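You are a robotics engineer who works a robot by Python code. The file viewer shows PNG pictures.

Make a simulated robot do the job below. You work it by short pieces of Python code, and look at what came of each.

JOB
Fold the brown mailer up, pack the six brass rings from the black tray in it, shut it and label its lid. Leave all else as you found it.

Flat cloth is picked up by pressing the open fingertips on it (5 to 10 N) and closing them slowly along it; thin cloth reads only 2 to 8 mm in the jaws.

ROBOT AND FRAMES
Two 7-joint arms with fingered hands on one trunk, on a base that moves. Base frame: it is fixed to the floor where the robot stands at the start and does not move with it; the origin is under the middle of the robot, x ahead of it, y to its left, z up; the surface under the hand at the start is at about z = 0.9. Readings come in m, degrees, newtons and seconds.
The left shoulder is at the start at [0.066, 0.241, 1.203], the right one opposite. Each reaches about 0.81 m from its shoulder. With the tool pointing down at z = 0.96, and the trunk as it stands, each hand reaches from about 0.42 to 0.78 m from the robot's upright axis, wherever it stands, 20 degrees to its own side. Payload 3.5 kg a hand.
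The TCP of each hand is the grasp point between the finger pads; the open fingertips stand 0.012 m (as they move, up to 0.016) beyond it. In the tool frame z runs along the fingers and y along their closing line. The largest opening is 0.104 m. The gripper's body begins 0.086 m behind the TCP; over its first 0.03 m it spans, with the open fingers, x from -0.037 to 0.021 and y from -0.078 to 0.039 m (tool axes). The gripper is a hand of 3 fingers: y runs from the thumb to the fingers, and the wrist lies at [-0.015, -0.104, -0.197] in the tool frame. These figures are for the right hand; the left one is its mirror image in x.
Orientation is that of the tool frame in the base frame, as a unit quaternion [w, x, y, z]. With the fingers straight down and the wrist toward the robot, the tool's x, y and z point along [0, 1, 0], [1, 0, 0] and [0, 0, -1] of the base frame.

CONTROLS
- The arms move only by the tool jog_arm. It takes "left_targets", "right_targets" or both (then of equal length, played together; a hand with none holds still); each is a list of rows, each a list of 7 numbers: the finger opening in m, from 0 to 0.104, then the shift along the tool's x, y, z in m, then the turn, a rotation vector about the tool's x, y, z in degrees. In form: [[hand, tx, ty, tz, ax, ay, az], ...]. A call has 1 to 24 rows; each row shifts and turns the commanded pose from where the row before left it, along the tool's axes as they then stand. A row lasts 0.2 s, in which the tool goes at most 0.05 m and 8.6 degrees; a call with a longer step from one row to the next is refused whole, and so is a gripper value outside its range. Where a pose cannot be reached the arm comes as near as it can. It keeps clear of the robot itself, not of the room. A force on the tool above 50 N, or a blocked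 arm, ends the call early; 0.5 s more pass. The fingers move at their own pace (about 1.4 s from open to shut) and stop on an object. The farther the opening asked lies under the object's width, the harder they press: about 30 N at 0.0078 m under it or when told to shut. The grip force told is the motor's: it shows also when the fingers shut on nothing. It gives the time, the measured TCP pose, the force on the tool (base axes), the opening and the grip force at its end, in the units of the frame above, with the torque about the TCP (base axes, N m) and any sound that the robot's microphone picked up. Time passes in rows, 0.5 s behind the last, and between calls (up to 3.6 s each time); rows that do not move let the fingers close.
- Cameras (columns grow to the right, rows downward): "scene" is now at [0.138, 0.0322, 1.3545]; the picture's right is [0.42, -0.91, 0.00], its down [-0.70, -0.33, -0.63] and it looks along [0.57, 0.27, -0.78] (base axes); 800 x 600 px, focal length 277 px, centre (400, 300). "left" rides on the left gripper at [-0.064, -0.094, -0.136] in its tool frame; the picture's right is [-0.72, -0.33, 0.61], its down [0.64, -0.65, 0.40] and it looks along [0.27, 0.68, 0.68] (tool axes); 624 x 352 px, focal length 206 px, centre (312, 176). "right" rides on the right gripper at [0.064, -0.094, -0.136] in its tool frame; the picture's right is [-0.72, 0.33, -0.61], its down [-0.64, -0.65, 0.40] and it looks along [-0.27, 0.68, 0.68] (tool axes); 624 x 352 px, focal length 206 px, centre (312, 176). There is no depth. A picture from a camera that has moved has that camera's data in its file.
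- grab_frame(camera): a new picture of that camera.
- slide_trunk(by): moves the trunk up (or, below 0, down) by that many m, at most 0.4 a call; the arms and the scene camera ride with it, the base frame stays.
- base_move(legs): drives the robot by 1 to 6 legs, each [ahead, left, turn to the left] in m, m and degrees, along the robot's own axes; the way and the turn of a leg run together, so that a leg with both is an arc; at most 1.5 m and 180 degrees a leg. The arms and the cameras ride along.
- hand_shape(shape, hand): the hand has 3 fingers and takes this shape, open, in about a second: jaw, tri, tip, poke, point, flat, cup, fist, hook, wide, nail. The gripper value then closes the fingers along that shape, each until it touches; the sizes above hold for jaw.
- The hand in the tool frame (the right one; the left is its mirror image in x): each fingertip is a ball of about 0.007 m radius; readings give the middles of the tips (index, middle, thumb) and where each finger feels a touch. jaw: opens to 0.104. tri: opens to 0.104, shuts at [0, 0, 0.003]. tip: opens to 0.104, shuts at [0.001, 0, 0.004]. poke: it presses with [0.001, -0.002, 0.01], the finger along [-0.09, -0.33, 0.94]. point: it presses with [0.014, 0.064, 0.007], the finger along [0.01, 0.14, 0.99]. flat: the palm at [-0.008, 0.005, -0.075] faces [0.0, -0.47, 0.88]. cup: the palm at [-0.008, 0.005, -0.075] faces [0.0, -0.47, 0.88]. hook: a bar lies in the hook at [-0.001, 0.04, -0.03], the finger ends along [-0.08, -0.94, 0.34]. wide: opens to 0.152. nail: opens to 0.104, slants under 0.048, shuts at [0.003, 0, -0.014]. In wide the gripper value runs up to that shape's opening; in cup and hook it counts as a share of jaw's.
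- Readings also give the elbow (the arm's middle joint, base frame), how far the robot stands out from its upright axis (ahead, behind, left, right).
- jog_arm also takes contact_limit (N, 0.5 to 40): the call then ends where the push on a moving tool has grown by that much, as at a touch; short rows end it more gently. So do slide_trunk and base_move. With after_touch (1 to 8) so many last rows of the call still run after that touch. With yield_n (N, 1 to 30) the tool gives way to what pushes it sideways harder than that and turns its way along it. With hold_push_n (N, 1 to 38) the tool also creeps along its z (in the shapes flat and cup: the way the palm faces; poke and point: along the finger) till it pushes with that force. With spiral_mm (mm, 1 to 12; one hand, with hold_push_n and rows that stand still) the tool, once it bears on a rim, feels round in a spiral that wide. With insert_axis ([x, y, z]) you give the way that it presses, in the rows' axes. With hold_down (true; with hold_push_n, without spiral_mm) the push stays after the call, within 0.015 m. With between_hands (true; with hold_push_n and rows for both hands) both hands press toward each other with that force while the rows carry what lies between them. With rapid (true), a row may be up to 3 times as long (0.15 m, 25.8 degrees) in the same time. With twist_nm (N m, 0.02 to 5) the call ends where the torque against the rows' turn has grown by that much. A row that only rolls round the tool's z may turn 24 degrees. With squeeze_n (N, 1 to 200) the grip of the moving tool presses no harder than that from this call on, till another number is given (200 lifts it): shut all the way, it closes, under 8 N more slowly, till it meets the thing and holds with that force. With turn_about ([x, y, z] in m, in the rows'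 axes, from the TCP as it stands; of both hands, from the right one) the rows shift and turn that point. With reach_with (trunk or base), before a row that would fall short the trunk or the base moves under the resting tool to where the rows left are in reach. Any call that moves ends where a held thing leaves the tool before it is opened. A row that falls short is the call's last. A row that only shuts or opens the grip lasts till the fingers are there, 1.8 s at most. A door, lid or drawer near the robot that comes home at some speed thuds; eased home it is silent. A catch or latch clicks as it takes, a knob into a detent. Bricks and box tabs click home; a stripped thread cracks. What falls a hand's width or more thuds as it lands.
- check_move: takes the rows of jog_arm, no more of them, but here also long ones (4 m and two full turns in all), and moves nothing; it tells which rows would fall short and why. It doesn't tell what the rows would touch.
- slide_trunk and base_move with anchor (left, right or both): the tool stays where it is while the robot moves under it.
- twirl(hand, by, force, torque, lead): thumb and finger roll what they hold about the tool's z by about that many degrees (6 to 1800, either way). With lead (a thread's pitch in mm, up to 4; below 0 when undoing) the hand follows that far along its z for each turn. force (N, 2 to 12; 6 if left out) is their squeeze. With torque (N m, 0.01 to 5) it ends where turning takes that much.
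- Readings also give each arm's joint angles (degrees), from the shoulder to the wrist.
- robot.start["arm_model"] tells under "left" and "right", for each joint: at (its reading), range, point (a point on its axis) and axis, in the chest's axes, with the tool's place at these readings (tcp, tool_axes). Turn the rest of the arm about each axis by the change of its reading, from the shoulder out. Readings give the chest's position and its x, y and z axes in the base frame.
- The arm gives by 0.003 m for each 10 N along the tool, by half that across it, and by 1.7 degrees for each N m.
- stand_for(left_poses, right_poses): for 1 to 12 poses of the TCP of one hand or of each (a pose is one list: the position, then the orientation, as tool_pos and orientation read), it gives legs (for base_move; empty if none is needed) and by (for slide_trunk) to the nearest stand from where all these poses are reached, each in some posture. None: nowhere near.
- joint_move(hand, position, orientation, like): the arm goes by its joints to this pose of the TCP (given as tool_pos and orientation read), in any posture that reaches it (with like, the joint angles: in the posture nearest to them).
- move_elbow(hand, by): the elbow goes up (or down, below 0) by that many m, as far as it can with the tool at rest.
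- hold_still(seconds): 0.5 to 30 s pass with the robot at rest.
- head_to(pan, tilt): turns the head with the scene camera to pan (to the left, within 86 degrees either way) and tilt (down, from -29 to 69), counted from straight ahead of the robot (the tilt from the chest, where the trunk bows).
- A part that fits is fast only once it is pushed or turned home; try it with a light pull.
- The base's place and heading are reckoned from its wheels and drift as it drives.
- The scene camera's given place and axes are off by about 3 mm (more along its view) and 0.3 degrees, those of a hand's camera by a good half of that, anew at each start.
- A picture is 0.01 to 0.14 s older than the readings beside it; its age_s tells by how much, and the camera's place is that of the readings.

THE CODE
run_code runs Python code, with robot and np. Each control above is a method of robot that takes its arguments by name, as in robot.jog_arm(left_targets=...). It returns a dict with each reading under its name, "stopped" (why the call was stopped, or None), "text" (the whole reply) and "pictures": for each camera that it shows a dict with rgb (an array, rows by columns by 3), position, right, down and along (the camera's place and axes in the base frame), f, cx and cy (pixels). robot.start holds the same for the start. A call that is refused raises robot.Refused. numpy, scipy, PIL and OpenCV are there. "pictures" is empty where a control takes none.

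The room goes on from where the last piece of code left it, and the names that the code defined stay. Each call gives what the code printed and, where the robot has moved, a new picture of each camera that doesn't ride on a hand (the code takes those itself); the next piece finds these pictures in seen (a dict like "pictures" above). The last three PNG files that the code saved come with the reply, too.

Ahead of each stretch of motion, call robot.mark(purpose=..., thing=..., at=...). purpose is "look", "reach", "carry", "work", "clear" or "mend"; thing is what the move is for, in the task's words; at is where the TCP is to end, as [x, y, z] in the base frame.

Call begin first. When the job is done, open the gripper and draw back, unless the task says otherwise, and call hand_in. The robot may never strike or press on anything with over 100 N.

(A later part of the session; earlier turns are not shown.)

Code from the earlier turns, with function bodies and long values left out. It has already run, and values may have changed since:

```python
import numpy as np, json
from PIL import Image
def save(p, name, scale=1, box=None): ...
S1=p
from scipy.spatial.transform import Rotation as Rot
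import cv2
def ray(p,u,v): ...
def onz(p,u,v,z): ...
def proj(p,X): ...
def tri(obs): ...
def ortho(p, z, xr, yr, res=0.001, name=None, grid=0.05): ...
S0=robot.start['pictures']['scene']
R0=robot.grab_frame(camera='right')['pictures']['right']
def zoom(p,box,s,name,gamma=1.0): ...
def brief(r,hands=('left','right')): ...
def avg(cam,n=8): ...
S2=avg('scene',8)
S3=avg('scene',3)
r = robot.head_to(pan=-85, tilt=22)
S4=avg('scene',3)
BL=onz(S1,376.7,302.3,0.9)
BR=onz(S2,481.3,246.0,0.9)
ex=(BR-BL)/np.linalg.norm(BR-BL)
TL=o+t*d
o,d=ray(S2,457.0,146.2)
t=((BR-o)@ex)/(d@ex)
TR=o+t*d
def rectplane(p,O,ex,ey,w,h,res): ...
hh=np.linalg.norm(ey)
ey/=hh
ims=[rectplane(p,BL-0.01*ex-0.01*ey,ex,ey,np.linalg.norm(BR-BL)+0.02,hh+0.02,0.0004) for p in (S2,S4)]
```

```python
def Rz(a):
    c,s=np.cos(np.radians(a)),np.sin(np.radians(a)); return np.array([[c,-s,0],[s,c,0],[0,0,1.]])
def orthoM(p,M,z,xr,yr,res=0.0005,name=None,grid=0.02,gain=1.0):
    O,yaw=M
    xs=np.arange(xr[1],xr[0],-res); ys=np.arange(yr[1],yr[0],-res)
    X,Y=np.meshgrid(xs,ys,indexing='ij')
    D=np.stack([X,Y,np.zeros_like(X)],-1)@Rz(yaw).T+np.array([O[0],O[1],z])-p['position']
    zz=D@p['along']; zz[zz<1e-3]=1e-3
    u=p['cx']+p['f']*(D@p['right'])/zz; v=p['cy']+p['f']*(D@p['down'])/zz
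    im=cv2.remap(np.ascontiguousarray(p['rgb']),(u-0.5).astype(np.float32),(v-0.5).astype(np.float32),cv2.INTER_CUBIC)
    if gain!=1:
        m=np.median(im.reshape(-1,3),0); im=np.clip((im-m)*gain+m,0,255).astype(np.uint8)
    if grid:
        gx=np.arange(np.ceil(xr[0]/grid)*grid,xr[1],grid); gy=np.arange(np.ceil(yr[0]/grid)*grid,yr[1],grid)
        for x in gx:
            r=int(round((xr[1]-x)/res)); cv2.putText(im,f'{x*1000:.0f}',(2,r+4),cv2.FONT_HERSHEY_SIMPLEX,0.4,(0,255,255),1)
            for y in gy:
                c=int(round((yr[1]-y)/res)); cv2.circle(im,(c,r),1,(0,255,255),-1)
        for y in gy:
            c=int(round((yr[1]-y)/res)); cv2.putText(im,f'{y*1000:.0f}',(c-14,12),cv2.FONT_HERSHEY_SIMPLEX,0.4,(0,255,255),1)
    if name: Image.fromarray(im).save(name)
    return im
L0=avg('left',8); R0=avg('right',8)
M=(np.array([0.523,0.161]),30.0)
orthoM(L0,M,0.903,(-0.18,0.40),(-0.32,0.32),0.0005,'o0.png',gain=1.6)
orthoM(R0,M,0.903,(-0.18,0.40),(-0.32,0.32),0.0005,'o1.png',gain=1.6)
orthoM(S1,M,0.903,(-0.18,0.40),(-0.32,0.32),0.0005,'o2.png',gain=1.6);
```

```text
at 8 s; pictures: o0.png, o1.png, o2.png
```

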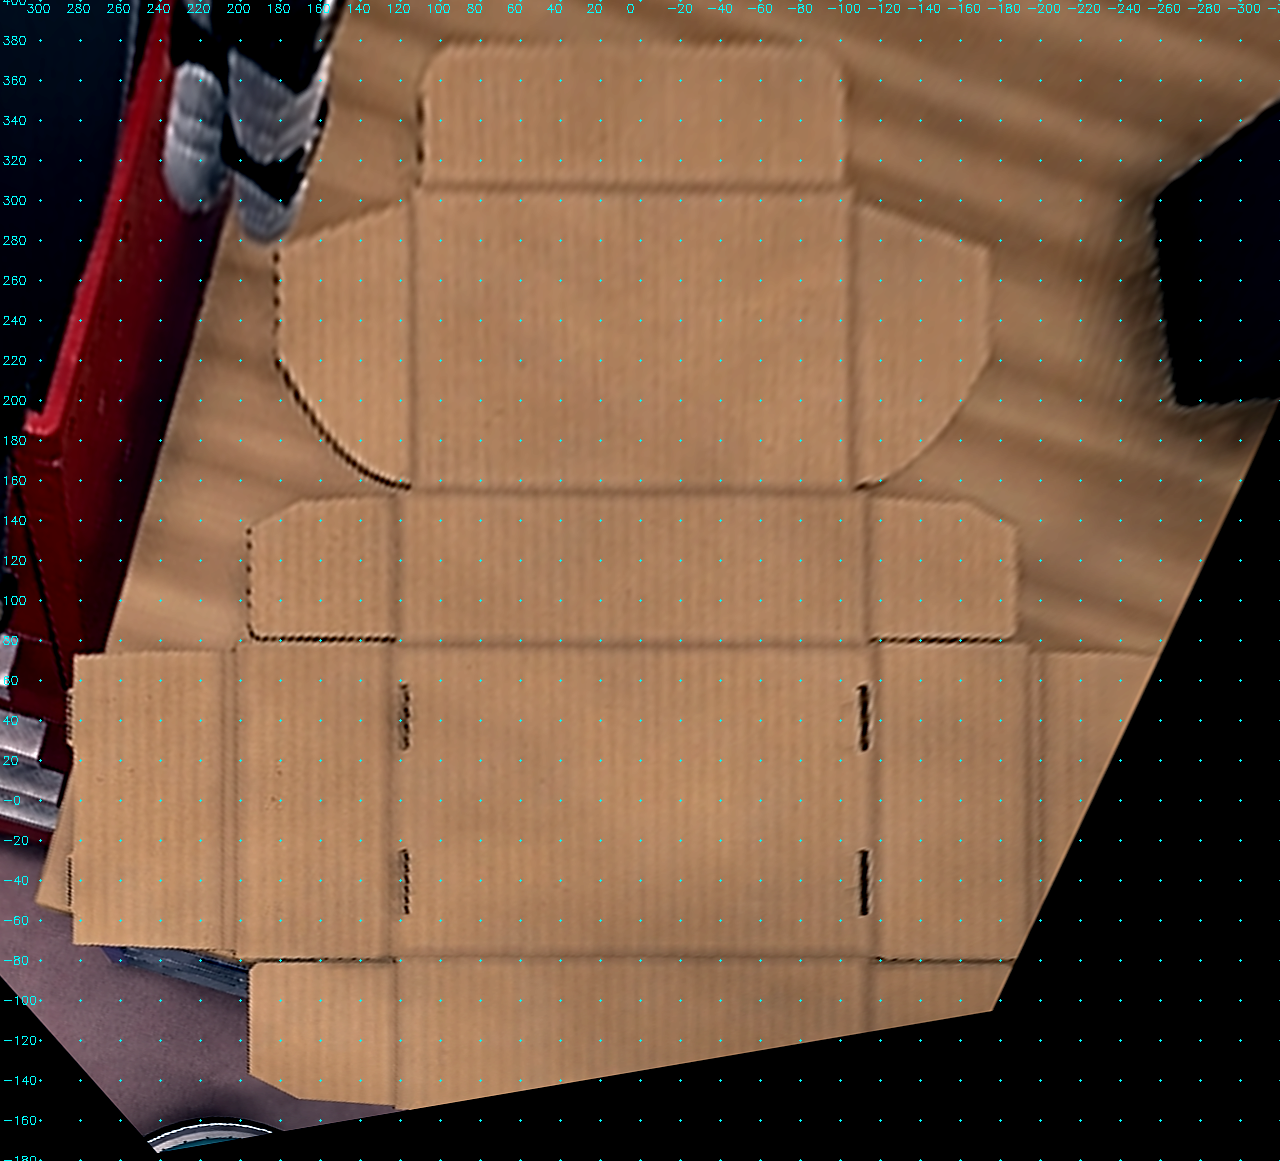

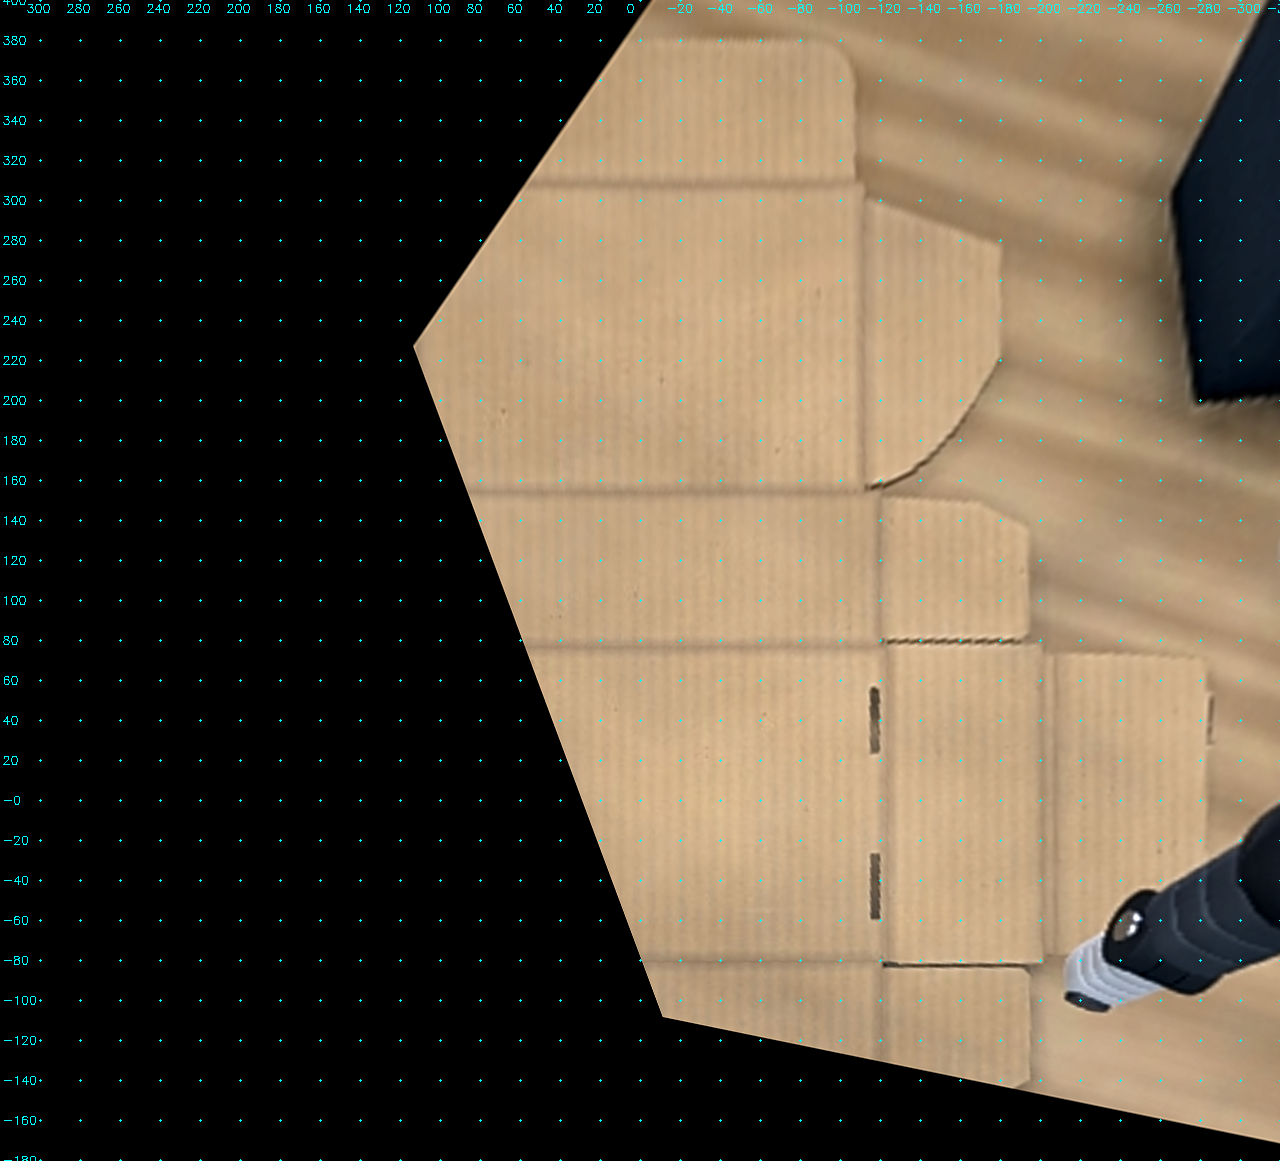

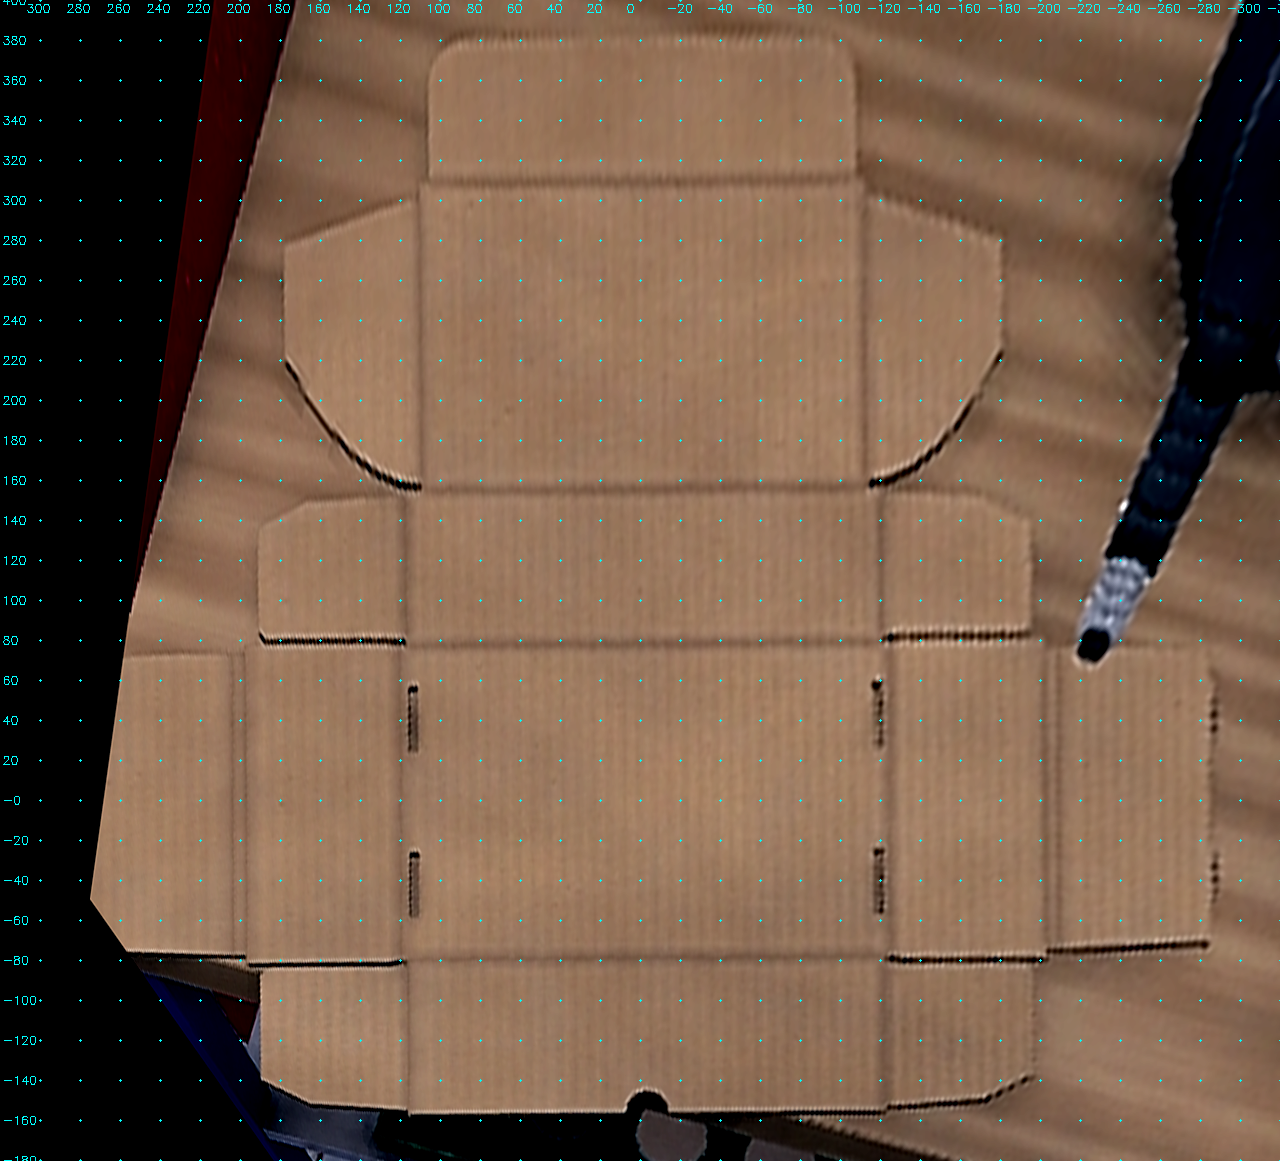

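```python
def q2R(q): return Rot.from_quat([q[1],q[2],q[3],q[0]]).as_matrix()
def R2q(R):
    x,y,z,w=Rot.from_matrix(R).as_quat(); return [w,x,y,z]
st=r
def toolrect(p,pos,R,yr,zr,x0=0,res=0.0004,grid=0.02):
    ys=np.arange(yr[0],yr[1],res); zs=np.arange(zr[0],zr[1],res)
    Z,Y=np.meshgrid(zs,ys,indexing='ij')
    D=np.stack([np.full_like(Y,x0),Y,Z],-1)@R.T+pos-p['position']
    zz=D@p['along']; zz[zz<1e-3]=1e-3
    u=p['cx']+p['f']*(D@p['right'])/zz; v=p['cy']+p['f']*(D@p['down'])/zz
    im=cv2.remap(np.ascontiguousarray(p['rgb']),(u-0.5).astype(np.float32),(v-0.5).astype(np.float32),cv2.INTER_CUBIC)
    im=(255*(im/255.)**0.7).astype(np.uint8)
    gy=np.arange(np.ceil(yr[0]/grid)*grid,yr[1],grid); gz=np.arange(np.ceil(zr[0]/grid)*grid,zr[1],grid)
    for z in gz:
        rr=int(round((z-zr[0])/res)); cv2.putText(im,f'{z*1000:.0f}',(2,rr+4),cv2.FONT_HERSHEY_SIMPLEX,0.4,(0,255,255),1)
        for y in gy: cv2.circle(im,(int(round((y-yr[0])/res)),rr),1,(0,255,255),-1)
    for y in gy: cv2.putText(im,f'{y*1000:.0f}',(int(round((y-yr[0])/res))-14,12),cv2.FONT_HERSHEY_SIMPLEX,0.4,(0,255,255),1)
    return im
a=toolrect(S3,np.array(st['left_tool_pos']),q2R(st['left_orientation']),(-0.2,0.1),(-0.28,0.04))
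b=toolrect(S0,np.array(st['left_tool_pos']),q2R(st['left_orientation']),(-0.2,0.1),(-0.28,0.04))
Image.fromarray(np.hstack([a,b])).save('z0.png')
# bench edges and chest
c=onz(S3,513,466,0.9); print('bench front-left corner',c, 'back-left',onz(S3,711,381.5,0.9), onz(S0,359.5,168.7,0.9),'front right',onz(S2,572.5,231.5,0.9), onz(S4,261,332,0.9))
print('L0 corner',onz(L0,439,313.5,0.9))
print('chest corner',tri([(S3,577,397.5),(L0,319,231)]), tri([(S0,287,230),(L0,319,231)]))
```

```text
bench front-left corner [0.32173685 0.40129872 0.9       ] back-left [0.93871383 0.56308386 0.9       ] [0.93525063 0.55765207 0.9       ] front right [ 0.68857443 -0.95274393  0.9       ] [ 0.67703849 -0.95683378  0.9       ]
L0 corner [0.32708657 0.39721925 0.9       ]
chest corner (array([0.47534282, 0.46766819, 0.98540248]), [array([1.4, 0.4]), array([-0.2,  1.6])]) (array([0.48429715, 0.46927437, 0.97838337]), [array([-0.9,  0.7]), array([-0.3, -1.5])])
at 8 s; pictures: z0.png
```

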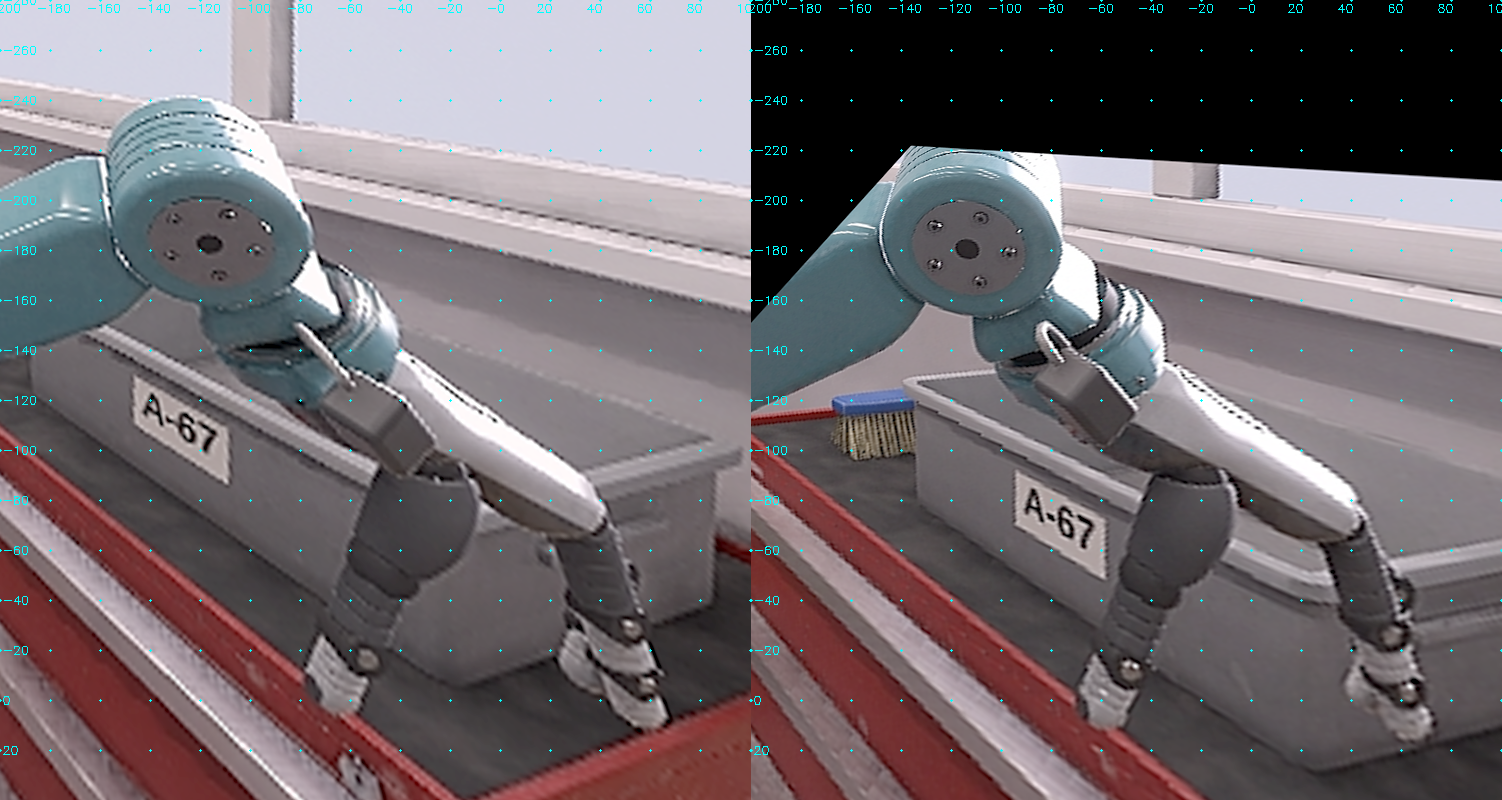

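```python
from scipy.optimize import least_squares
AM=robot.start['arm_model']
def axrot(a,t):
    K=np.array([[0,-a[2],a[1]],[a[2],0,-a[0]],[-a[1],a[0],0]]); return np.eye(3)+np.sin(t)*K+(1-np.cos(t))*K@K
ARM={h:dict(at=np.array(m['at']),rng=np.array(m['range']),pt=np.array(m['point']),ax=np.array([np.array(a)/np.linalg.norm(a) for a in m['axis']]),tcp=np.array(m['tcp']),R=np.array(m['tool_axes']).T) for h,m in AM.items()}
for h in ARM:
    U,_,V=np.linalg.svd(ARM[h]['R']); ARM[h]['R']=U@V
def fk(h,q,chest=None,full=False):
    A=ARM[h]; R=np.eye(3); t=np.zeros(3); pts=[];axs=[]
    for i in range(7):
        pts.append(R@A['pt'][i]+t); axs.append(R@A['ax'][i])
        Ri=axrot(A['ax'][i],np.radians(q[i]-A['at'][i])); t=t+R@(A['pt'][i]-Ri@A['pt'][i]); R=R@Ri
    p=R@A['tcp']+t; Rt=R@A['R']; pts=np.array(pts); axs=np.array(axs)
    if chest is not None:
        cp,cR=chest; p=cR@p+cp; Rt=cR@Rt; pts=pts@cR.T+cp; axs=axs@cR.T
    return (p,Rt,pts,axs) if full else (p,Rt)
def chest_of(s): return np.array(s['chest position']),np.array(s['chest axes']).T
def ik(h,p,R,q0,chest,iters=60,center=0.0):
    A=ARM[h]; q=np.array(q0,float); lo,hi=A['rng'][:,0]+2,A['rng'][:,1]-2
    for it in range(iters):
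        pp,RR,pts,axs=fk(h,q,chest,True)
        e=np.r_[p-pp,0.25*Rot.from_matrix(R@RR.T).as_rotvec()]
        if np.linalg.norm(e)<2e-4 and (center==0 or it>10): break
        J=np.vstack([np.cross(axs,pp-pts).T,0.25*axs.T])
        w=np.ones(7)
        for k in range(3):
            Jw=J*w; Jp=Jw.T@np.linalg.inv(Jw@Jw.T+1e-4*np.eye(6)); dq=Jp@e
            if center and it<iters-8:
                mid=(lo+hi)/2; half=(hi-lo)/2; g=-((q-mid)/half)**5*center
                dq=dq+(np.eye(7)-Jp@Jw)@(g*w)
            dq=np.degrees(dq); bad=((q+dq>hi)|(q+dq<lo))&(w>0)
            if not bad.any(): break
            w[bad]=0
        m=np.abs(dq).max()
        if m>15: dq*=15/m
        q=np.clip(q+dq,lo,hi)
    pp,RR=fk(h,q,chest)
    return q,np.linalg.norm(p-pp),np.degrees(np.linalg.norm(Rot.from_matrix(R@RR.T).as_rotvec()))
def margin(h,q):
    A=ARM[h]; return np.minimum(q-A['rng'][:,0],A['rng'][:,1]-q).min()
print(fk('right',st['right_joint angles'],chest_of(st)), st['right_tool_pos'])
def Rx(a): return Rot.from_euler('x',a,degrees=True).as_matrix()
def Ry(a): return Rot.from_euler('y',a,degrees=True).as_matrix()
RD=np.array([[0,1,0],[1,0,0],[0,0,-1.]]).T
def ori(yaw=0,pitch=0,roll=0):
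    # yaw: heading of tool y (wrist->fingers); pitch>0: fingers swing toward that heading; roll about tool z
    return Rz(yaw)@Ry(-pitch)@RD@Rz(roll)
cp0,cR0=chest_of(st)
for dz in (0,0.1,0.18,0.26):
    ch=(cp0+[0,0,dz],cR0); print('dz',dz)
    for nm,p,R in [('hold',[0.57,-0.02,0.913],ori(0)),('hold45',[0.57,-0.02,0.913],ori(45)),('hold90',[0.57,-0.02,0.913],ori(90)),('front',[0.43,-0.05,0.88],ori(0,45)),('front2',[0.43,-0.05,0.88],ori(45,45)),('ear',[0.70,-0.15,0.91],ori(90,45)),('back',[0.66,-0.05,1.0],ori(120,30)),('side',[0.50,-0.2,0.88],ori(20,45)),('side2',[0.57,-0.1,1.0],ori(90,20)),('lidtop',[0.62,-0.05,1.2],ori(45,30))]:
        q,e1,e2=ik('right',np.array(p),R,[60,30,-40,80,-100,60,-90],ch,100,0.3)
        print('  ',nm,np.round(q),round(e1,4),round(e2,1),'m',round(margin('right',q)),np.round(fk('right',q,ch,True)[2][3],2))
print(onz(S4,487,425,0),onz(S4,700,535,0),onz(S4,742,528,0), onz(S4,672,455,0.6))
```

```text
(array([ 0.5850562 , -0.00815308,  1.05948837]), array([[-2.57480654e-04,  1.00002264e+00, -3.13182065e-04],
       [ 9.99999586e-01,  2.57747891e-04,  8.72272315e-04],
       [ 8.72372787e-04, -3.12957342e-04, -1.00002230e+00]])) [0.5846, -0.0085, 1.0589]
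dz 0
   hold [  90.   15.  -98.   88. -134.   72.  -97.] 0.0001 0.0 m 30 [ 0.36 -0.29  1.16]
   hold45 [  91.   23.  -98.   84. -110.   44. -156.] 0.0001 0.0 m 16 [ 0.35 -0.33  1.17]
   hold90 [  60.   30.  -40.  128. -134.   60.  -90.] 0.2912 99.3 m 16 [ 0.29 -0.37  1.06]
   front [  50.   58.  -70.  105. -100.    4. -170.] 0.1234 50.4 m 2 [ 0.2  -0.48  1.08]
   front2 [ 103.   13. -109.   80.  -89.   40. -120.] 0.1775 61.7 m 36 [ 0.37 -0.28  1.23]
   ear [  60.   30.  -40.  101. -100.   60.  -90.] 0.3021 118.3 m 43 [ 0.29 -0.37  1.06]
   back [  60.   30.  -40.  123. -100.   60.  -90.] 0.3231 115.9 m 21 [ 0.29 -0.37  1.06]
   side [  89.   60. -106.   96.  -89.    9. -135.] 0.0931 55.6 m 37 [ 0.24 -0.49  1.17]
   side2 [  54.   56.  -66.  118. -161.    9. -146.] 0.0589 44.2 m 3 [ 0.21 -0.47  1.08]
   lidtop [ 111.   38.  -88.   91.  -95.   34. -163.] 0.0 0.0 m 9 [ 0.32 -0.4   1.27]
dz 0.1
   hold [  80.   11. -103.   77. -143.   63.  -93.] 0.0001 0.0 m 21 [ 0.35 -0.27  1.21]
   hold45 [  88.   16. -115.   73. -110.   26. -151.] 0.0 0.0 m 21 [ 0.36 -0.3   1.25]
   hold90 [  60.   30.  -40.  122. -100.   60.  -90.] 0.3974 106.7 m 22 [ 0.29 -0.37  1.16]
   front [  33.   38.  -74.   78. -110.  -24. -170.] 0.0981 44.1 m 2 [ 0.18 -0.41  1.08]
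   front2 [  82.   29. -115.   83.  -89.    1. -135.] 0.1201 58.6 m 32 [ 0.33 -0.37  1.22]
   ear [  60.   30.  -40.   95. -100.   60.  -90.] 0.3376 123.9 m 49 [ 0.29 -0.37  1.16]
   back [  60.   30.  -40.  119. -100.   60.  -90.] 0.3623 119.4 m 25 [ 0.29 -0.37  1.16]
   side [  72.   57.  -84.   90.  -91.   22. -170.] 0.1346 38.8 m 2 [ 0.24 -0.48  1.22]
   side2 [  36.   56.  -56.  115. -162.    7. -144.] 0.0798 48.2 m 2 [ 0.17 -0.48  1.14]
   lidtop [ 107.   39. -101.   95. -112.   20. -148.] 0.0001 0.0 m 24 [ 0.32 -0.41  1.34]
dz 0.18
   hold [  72.    6. -108.   63. -148.   53.  -91.] 0.0001 0.0 m 16 [ 0.34 -0.24  1.25]
   hold45 [  79.   10. -119.   58. -105.   18. -159.] 0.0 0.0 m 13 [ 0.35 -0.27  1.27]
   hold90 [  60.   30.  -40.  118. -100.   60.  -90.] 0.453 110.4 m 26 [ 0.29 -0.37  1.24]
   front [  30.   27.  -55.   68. -100.   13. -170.] 0.0832 61.9 m 2 [ 0.19 -0.35  1.13]
   front2 [  48.   16. -127.   40. -104.  -64. -170.] 0.0434 11.5 m 2 [ 0.24 -0.3   1.15]
   ear [  60.   30.  -40.   90. -100.   60.  -90.] 0.3739 128.8 m 53 [ 0.29 -0.37  1.24]
   back [  60.   30.  -40.  115. -100.   60.  -90.] 0.4032 122.9 m 29 [ 0.29 -0.37  1.24]
   side [  37.   28.  -92.   39. -114.  -57. -170.] 0.0397 10.7 m 2 [ 0.2  -0.36  1.14]
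   side2 [  60.   30.  -40.  118. -100.   60.  -90.] 0.3916 105.7 m 26 [ 0.29 -0.37  1.24]
   lidtop [  88.   39.  -89.   94. -125.   21. -150.] 0.0002 0.0 m 22 [ 0.32 -0.41  1.34]
dz 0.26
   hold [  62.   -6. -113.   34. -147.   37.  -93.] 0.0001 0.0 m 17 [ 0.3  -0.18  1.29]
   hold45 [  60.   30.  -40.   92. -100.   60.  -90.] 0.4269 105.1 m 52 [ 0.29 -0.37  1.32]
   hold90 [  60.   30.  -40.  113. -100.   60.  -90.] 0.5086 115.1 m 31 [ 0.29 -0.37  1.32]
   front [  32.   15.  -52.   46. -100.   13. -170.] 0.0857 65.4 m 2 [ 0.21 -0.29  1.2 ]
   front2 [  32.    2. -104.   10. -123.  -63. -169.] 0.0112 2.0 m 3 [ 0.18 -0.22  1.19]
   ear [  60.   30.  -40.   84. -100.   60.  -90.] 0.415 134.1 m 53 [ 0.29 -0.37  1.32]
   back [  60.   30.  -40.  111. -100.   60.  -90.] 0.4488 127.0 m 33 [ 0.29 -0.37  1.32]
   side [  32.    7.  -96.    4. -109.  -61. -168.] 0.006 1.0 m 2 [ 0.19 -0.25  1.19]
   side2 [  60.   30.  -40.  113. -100.   60.  -90.] 0.4396 110.5 m 31 [ 0.29 -0.37  1.32]
   lidtop [  76.   36.  -86.   88. -134.   16. -151.] 0.0001 0.0 m 21 [ 0.31 -0.4   1.37]
[-0.35499411 -1.47292536  0.        ] [-1.15663879e+00 -9.39537209e-01 -2.22044605e-16] [-1.36672799 -0.98528768  0.        ] [-0.73981877 -0.80937938  0.6       ]
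at 8 s; pictures: none, as the robot has not moved
```

```python
def sub1(a,u,v):
    u=u-a*(a@u); v=v-a*(a@v); return np.arctan2(a@np.cross(u,v),u@v)
def three(a1,a2,a3,R):
    v=R@a3; c=a1@a2
    al=(c*(a2@a3)-a1@v)/(c*c-1); be=(c*(a1@v)-a2@a3)/(c*c-1)
    x=np.cross(a1,a2); g2=(1-al*al-be*be-2*al*be*c)/(x@x); g=np.sqrt(max(g2,0)); out=[]
    for s in (1,-1):
        z=al*a1+be*a2+s*g*x; t2=sub1(a2,a3,z); t1=sub1(a1,z,v)
        R3=(axrot(a1,t1)@axrot(a2,t2)).T@R; t3=sub1(a3,a2,R3@a2); out.append(np.degrees([t1,t2,t3]))
    return out
def wrap(a): return (a+180)%360-180
for h in ARM:
    A=ARM[h]; A['S']=A['pt'][1]; A['W']=A['pt'][5]
    q4=np.linspace(A['rng'][3,0],A['rng'][3,1],400); A['q4']=q4
    A['W4']=np.array([axrot(A['ax'][3],np.radians(t-A['at'][3]))@(A['W']-A['pt'][3])+A['pt'][3] for t in q4]); A['d4']=np.linalg.norm(A['W4']-A['S'],axis=1)
    A['wt']=A['R'].T@(A['W']-A['tcp'])
def ikall(h,p,R,chest,psis=np.arange(-180,180,6),mmin=0):
    A=ARM[h]; cp,cR=chest; p=cR.T@(np.array(p)-cp); R=cR.T@R
    w=p+R@A['wt']; d=np.linalg.norm(w-A['S']); i0=np.argmax(A['d4'])
    if d>A['d4'][i0] or d<A['d4'][-1]: return []
    q4=np.interp(d,A['d4'][i0:][::-1],A['q4'][i0:][::-1]); R4=axrot(A['ax'][3],np.radians(q4-A['at'][3]))
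    w0=R4@(A['W']-A['pt'][3])+A['pt'][3]-A['S']; u0=w0/np.linalg.norm(w0); u=(w-A['S'])/d
    e0=A['pt'][3]-A['S']; e0=e0-u0*(u0@e0); e0/=np.linalg.norm(e0)
    dn=np.array([0,0,-1.]); dn=dn-u*(u@dn); dn/=np.linalg.norm(dn)
    F0=np.array([u0,e0,np.cross(u0,e0)]).T; sg=1 if h=='left' else -1; out=[]
    for ps in psis:
        e=axrot(u,np.radians(sg*ps))@dn; Rs=np.array([u,e,np.cross(u,e)]).T@F0.T
        Rw=(Rs@R4).T@R@A['R'].T; ws=None
        for s in three(*A['ax'][:3],Rs):
            qs=wrap(s+A['at'][:3])
            if (qs<A['rng'][:3,0]).any() or (qs>A['rng'][:3,1]).any(): continue
            if ws is None: ws=three(*A['ax'][4:],Rw)
            for t in ws:
                q=np.r_[qs,q4,wrap(t+A['at'][4:])]; m=margin(h,q)
                if m>=mmin: out.append((ps,q,m))
    return out
def summary(h,p,R,ch):
    s=ikall(h,p,R,ch,np.arange(-30,150,6),3); o=''
    for nm,f in (('q6+',lambda q:q[5]>=0),('q6-',lambda q:q[5]<0)):
        t=[x for x in s if f(x[1])]
        if t:
            b=max(t,key=lambda x:x[2]); o+=f" | {nm} psi {min(x[0] for x in t)}..{max(x[0] for x in t)} best {b[0]} m{b[2]:.0f} {np.round(b[1]).astype(int)}"
    return o
s=ikall('right',st['right_tool_pos'],q2R(st['right_orientation']),chest_of(st),np.arange(30,60,5))
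for x in s: print(x[0],np.round(x[1]),np.round(fk('right',x[1],chest_of(st))[0],4))
print(summary('left',st['left_tool_pos'],q2R(st['left_orientation']),chest_of(st)))
for dz in (0,0.1,0.18):
    ch=(cp0+[0,0,dz],cR0); print('dz',dz)
    for nm,p,R in [('hold',[0.57,-0.02,0.913],ori(0)),('hold45',[0.57,-0.02,0.913],ori(45)),('hold90',[0.57,-0.02,0.913],ori(90)),('front',[0.43,-0.05,0.88],ori(0,45)),('front2',[0.43,-0.05,0.88],ori(45,45)),('ear',[0.70,-0.15,0.91],ori(90,45)),('back',[0.66,-0.05,1.0],ori(120,30)),('side',[0.50,-0.2,0.88],ori(20,45)),('side2',[0.57,-0.1,1.0],ori(90,20)),('lidtop',[0.62,-0.05,1.2],ori(45,30))]:
        print('  ',nm,summary('right',p,R,ch))
```

```text
30 [  68.   -7.  -35.   84.    8. -107.   37.] [ 0.5847 -0.0085  1.0589]
35 [  70.   -5.  -38.   84.   13. -107.   41.] [ 0.5847 -0.0085  1.0589]
40 [  72.   -2.  -42.   84.   17. -106.   44.] [ 0.5847 -0.0085  1.0589]
40 [  72.   -2.  -42.   84. -163.  106. -136.] [ 0.5846 -0.0085  1.0589]
45 [  74.    0.  -46.   84.   22. -105.   47.] [ 0.5847 -0.0085  1.0589]
45 [  74.    0.  -46.   84. -158.  105. -133.] [ 0.5846 -0.0085  1.0589]
50 [  76.    2.  -50.   84.   26. -103.   51.] [ 0.5847 -0.0085  1.0589]
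50 [  76.    2.  -50.   84. -154.  103. -129.] [ 0.5846 -0.0085  1.0589]
55 [  79.    4.  -54.   84.   30. -102.   54.] [ 0.5847 -0.0085  1.0589]
55 [  79.    4.  -54.   84. -150.  102. -126.] [ 0.5846 -0.0085  1.0589]
 | q6+ psi 36..132 best 54 m17 [  27   75   14  127 -104   96 -148] | q6- psi 36..132 best 54 m17 [ 27  75  14 127  76 -96  32]
dz 0
   hold  | q6+ psi 54..144 best 108 m36 [  98   13 -109   88 -128   66  -91] | q6- psi 0..144 best 90 m38 [ 86  15 -92  88  43 -75  80]
   hold45  | q6+ psi 6..144 best 120 m23 [ 106   18 -122   84  -98   28 -149] | q6- psi -12..144 best 90 m46 [ 86  23 -91  84  67 -48  22]
   hold90  | q6+ psi -12..144 best 90 m37 [ 87  14 -91  56 -65  59 121] | q6- psi -18..126 best 90 m37 [ 87  14 -91  56 115 -59 -59]
   front  | q6+ psi -30..90 best -6 m25 [ -10    3  -40  119  109   42 -120] | q6- psi -30..90 best -6 m25 [-10   3 -40 119 -71 -42  60]
   front2  | q6+ psi -24..126 best 6 m25 [  -7    6  -10  119 -118   40  123] | q6- psi -24..126 best 6 m25 [ -7   6 -10 119  62 -40 -57]
   ear 
   back 
   side  | q6+ psi -24..126 best 12 m27 [  -6    9    3  117 -129   29  139] | q6- psi -24..126 best 12 m27 [ -6   9   3 117  51 -29 -41]
   side2  | q6+ psi -6..138 best 90 m53 [ 91  34 -90  64 -38  62 103] | q6- psi -6..102 best 66 m43 [ 77  31 -62  64 118 -72 -68]
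   lidtop  | q6+ psi -18..138 best -6 m13 [  69  -10    2   91 -149   94  159] | q6- psi -18..138 best 60 m53 [ 87  30 -52  91  69 -56  10]
dz 0.1
   hold  | q6+ psi -6..144 best 114 m28 [  90    7 -119   77 -135   55  -83] | q6- psi -6..144 best 84 m35 [ 73  12 -92  77  30 -67  79]
   hold45  | q6+ psi 6..138 best 114 m23 [  90   15 -118   73 -109   24 -149] | q6- psi -12..138 best 84 m42 [ 73  19 -89  73  59 -41  16]
   hold90  | q6+ psi -12..138 best 90 m30 [ 78   7 -93  39 -61  55 107] | q6- psi -30..126 best 90 m30 [ 78   7 -93  39 119 -55 -73]
   front  | q6+ psi -30..108 best 36 m43 [ 16  20 -72  97 110  69 -84] | q6- psi -30..114 best 36 m43 [ 16  20 -72  97 -70 -69  96]
   front2  | q6+ psi -24..126 best 36 m46 [  2  25 -33  98 -60  11  76] | q6- psi -24..126 best 30 m45 [ -1  22 -28  98 108 -15 -96]
   ear 
   back 
   side  | q6+ psi -24..132 best 42 m49 [ -1  29 -21  95  46   5 -22] | q6- psi -24..132 best 30 m43 [  -4   21  -12   95  121   -7 -104]
   side2  | q6+ psi -30..138 best 90 m52 [ 81  29 -89  55 -38  60  92] | q6- psi -30..138 best 66 m46 [ 69  26 -63  55 118 -69 -80]
   lidtop  | q6+ psi -18..138 best 108 m32 [ 114   37 -111   95 -115   14 -140] | q6- psi -18..132 best 48 m49 [ 66  26 -41  95  57 -56   3]
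dz 0.18
   hold  | q6+ psi -6..138 best 114 m24 [  80    2 -122   63 -140   48  -82] | q6- psi -6..138 best 78 m30 [ 62   7 -89  63  22 -58  77]
   hold45  | q6+ psi 6..138 best 120 m16 [  82    8 -126   58 -102   14 -156] | q6- psi -18..138 best 84 m36 [ 66  13 -91  58  62 -31   8]
   hold90 
   front  | q6+ psi -30..108 best 54 m38 [ 26  15 -90  75 113  77 -63] | q6- psi -30..114 best 54 m38 [ 26  15 -90  75 -67 -77 117]
   front2  | q6+ psi -30..132 best 84 m56 [ 33  33 -89  76  68  36 -24] | q6- psi -30..132 best 18 m34 [   1   11  -21   76  126  -30 -125]
   ear 
   back 
   side  | q6+ psi -30..138 best 90 m63 [ 30  40 -80  73  86  44 -29] | q6- psi -30..138 best 12 m30 [   1    7   -1   73  131  -26 -130]
   side2  | q6+ psi -30..138 best 30 m34 [ 58  11 -27  36 -95  80  87] | q6- psi -30..102 best 30 m34 [ 58  11 -27  36  85 -80 -93]
   lidtop  | q6+ psi -18..138 best 96 m32 [  94   39  -98   94 -130   17 -140] | q6- psi -18..132 best 54 m50 [ 60  30 -48  94  56 -44   2]
at 8 s; pictures: none, as the robot has not moved
```

```python
from scipy.spatial.transform import Slerp
from scipy.interpolate import CubicSpline, PchipInterpolator
BO=np.array([0.325,0.400,0.0]); BY=14.7
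def b2w(p): return Rz(BY)@np.array(p,float)+BO
def w2b(p): return Rz(-BY)@(np.array(p,float)-BO)
tgt=b2w([-0.445,-0.285,0]); print(tgt)
robot.mark(purpose="reach", thing="brown mailer", at=[0.54,0.13,1.06])
r=robot.base_move(legs=[[tgt[0]+0.002,tgt[1],14.7]])
brief(r); print(r['robot x, y, heading'],r['chest position'],r['chest axes'])
r=robot.head_to(pan=0,tilt=48)
st=r
S5=avg('scene',6); L1=avg('left',6); R1=avg('right',6)
orthoM(S5,M,0.903,(-0.2,0.40),(-0.32,0.32),0.0005,'o0.png',gain=1.5)
orthoM(R1,M,0.903,(-0.2,0.40),(-0.32,0.32),0.0005,'o1.png',gain=1.5);
```

```text
[-0.03311314  0.01140641  0.        ]
t 9.4 stopped None
  left [0.2606, 0.4939, 1.1145] [0.0, 0.609, 0.793, 0.0] F [0.4, 0.3, -0.8] w 0.1035 gf 0.0 q [24.3, 77.8, 14.7, 126.9, 77.5, -92.3, 33.0] elb [-0.0655, 0.5518, 1.1561]
  right [0.5347, 0.1507, 1.0604] [-0.001, 0.609, 0.793, 0.0] F [0.4, 0.5, 0.5] w 0.1039 gf 0.0 q [74.0, -0.2, -45.4, 83.8, -158.8, 104.7, -132.9] elb [0.3615, -0.112, 1.1049]
[-0.0344, 0.0112, 15.2] [0.013, 0.0191, 1.2075] [[0.9581, 0.2564, -0.1277], [-0.2585, 0.966, 0.0004], [0.1235, 0.0326, 0.9918]]
at 11 s; pictures: scene, o0.png, o1.png
```

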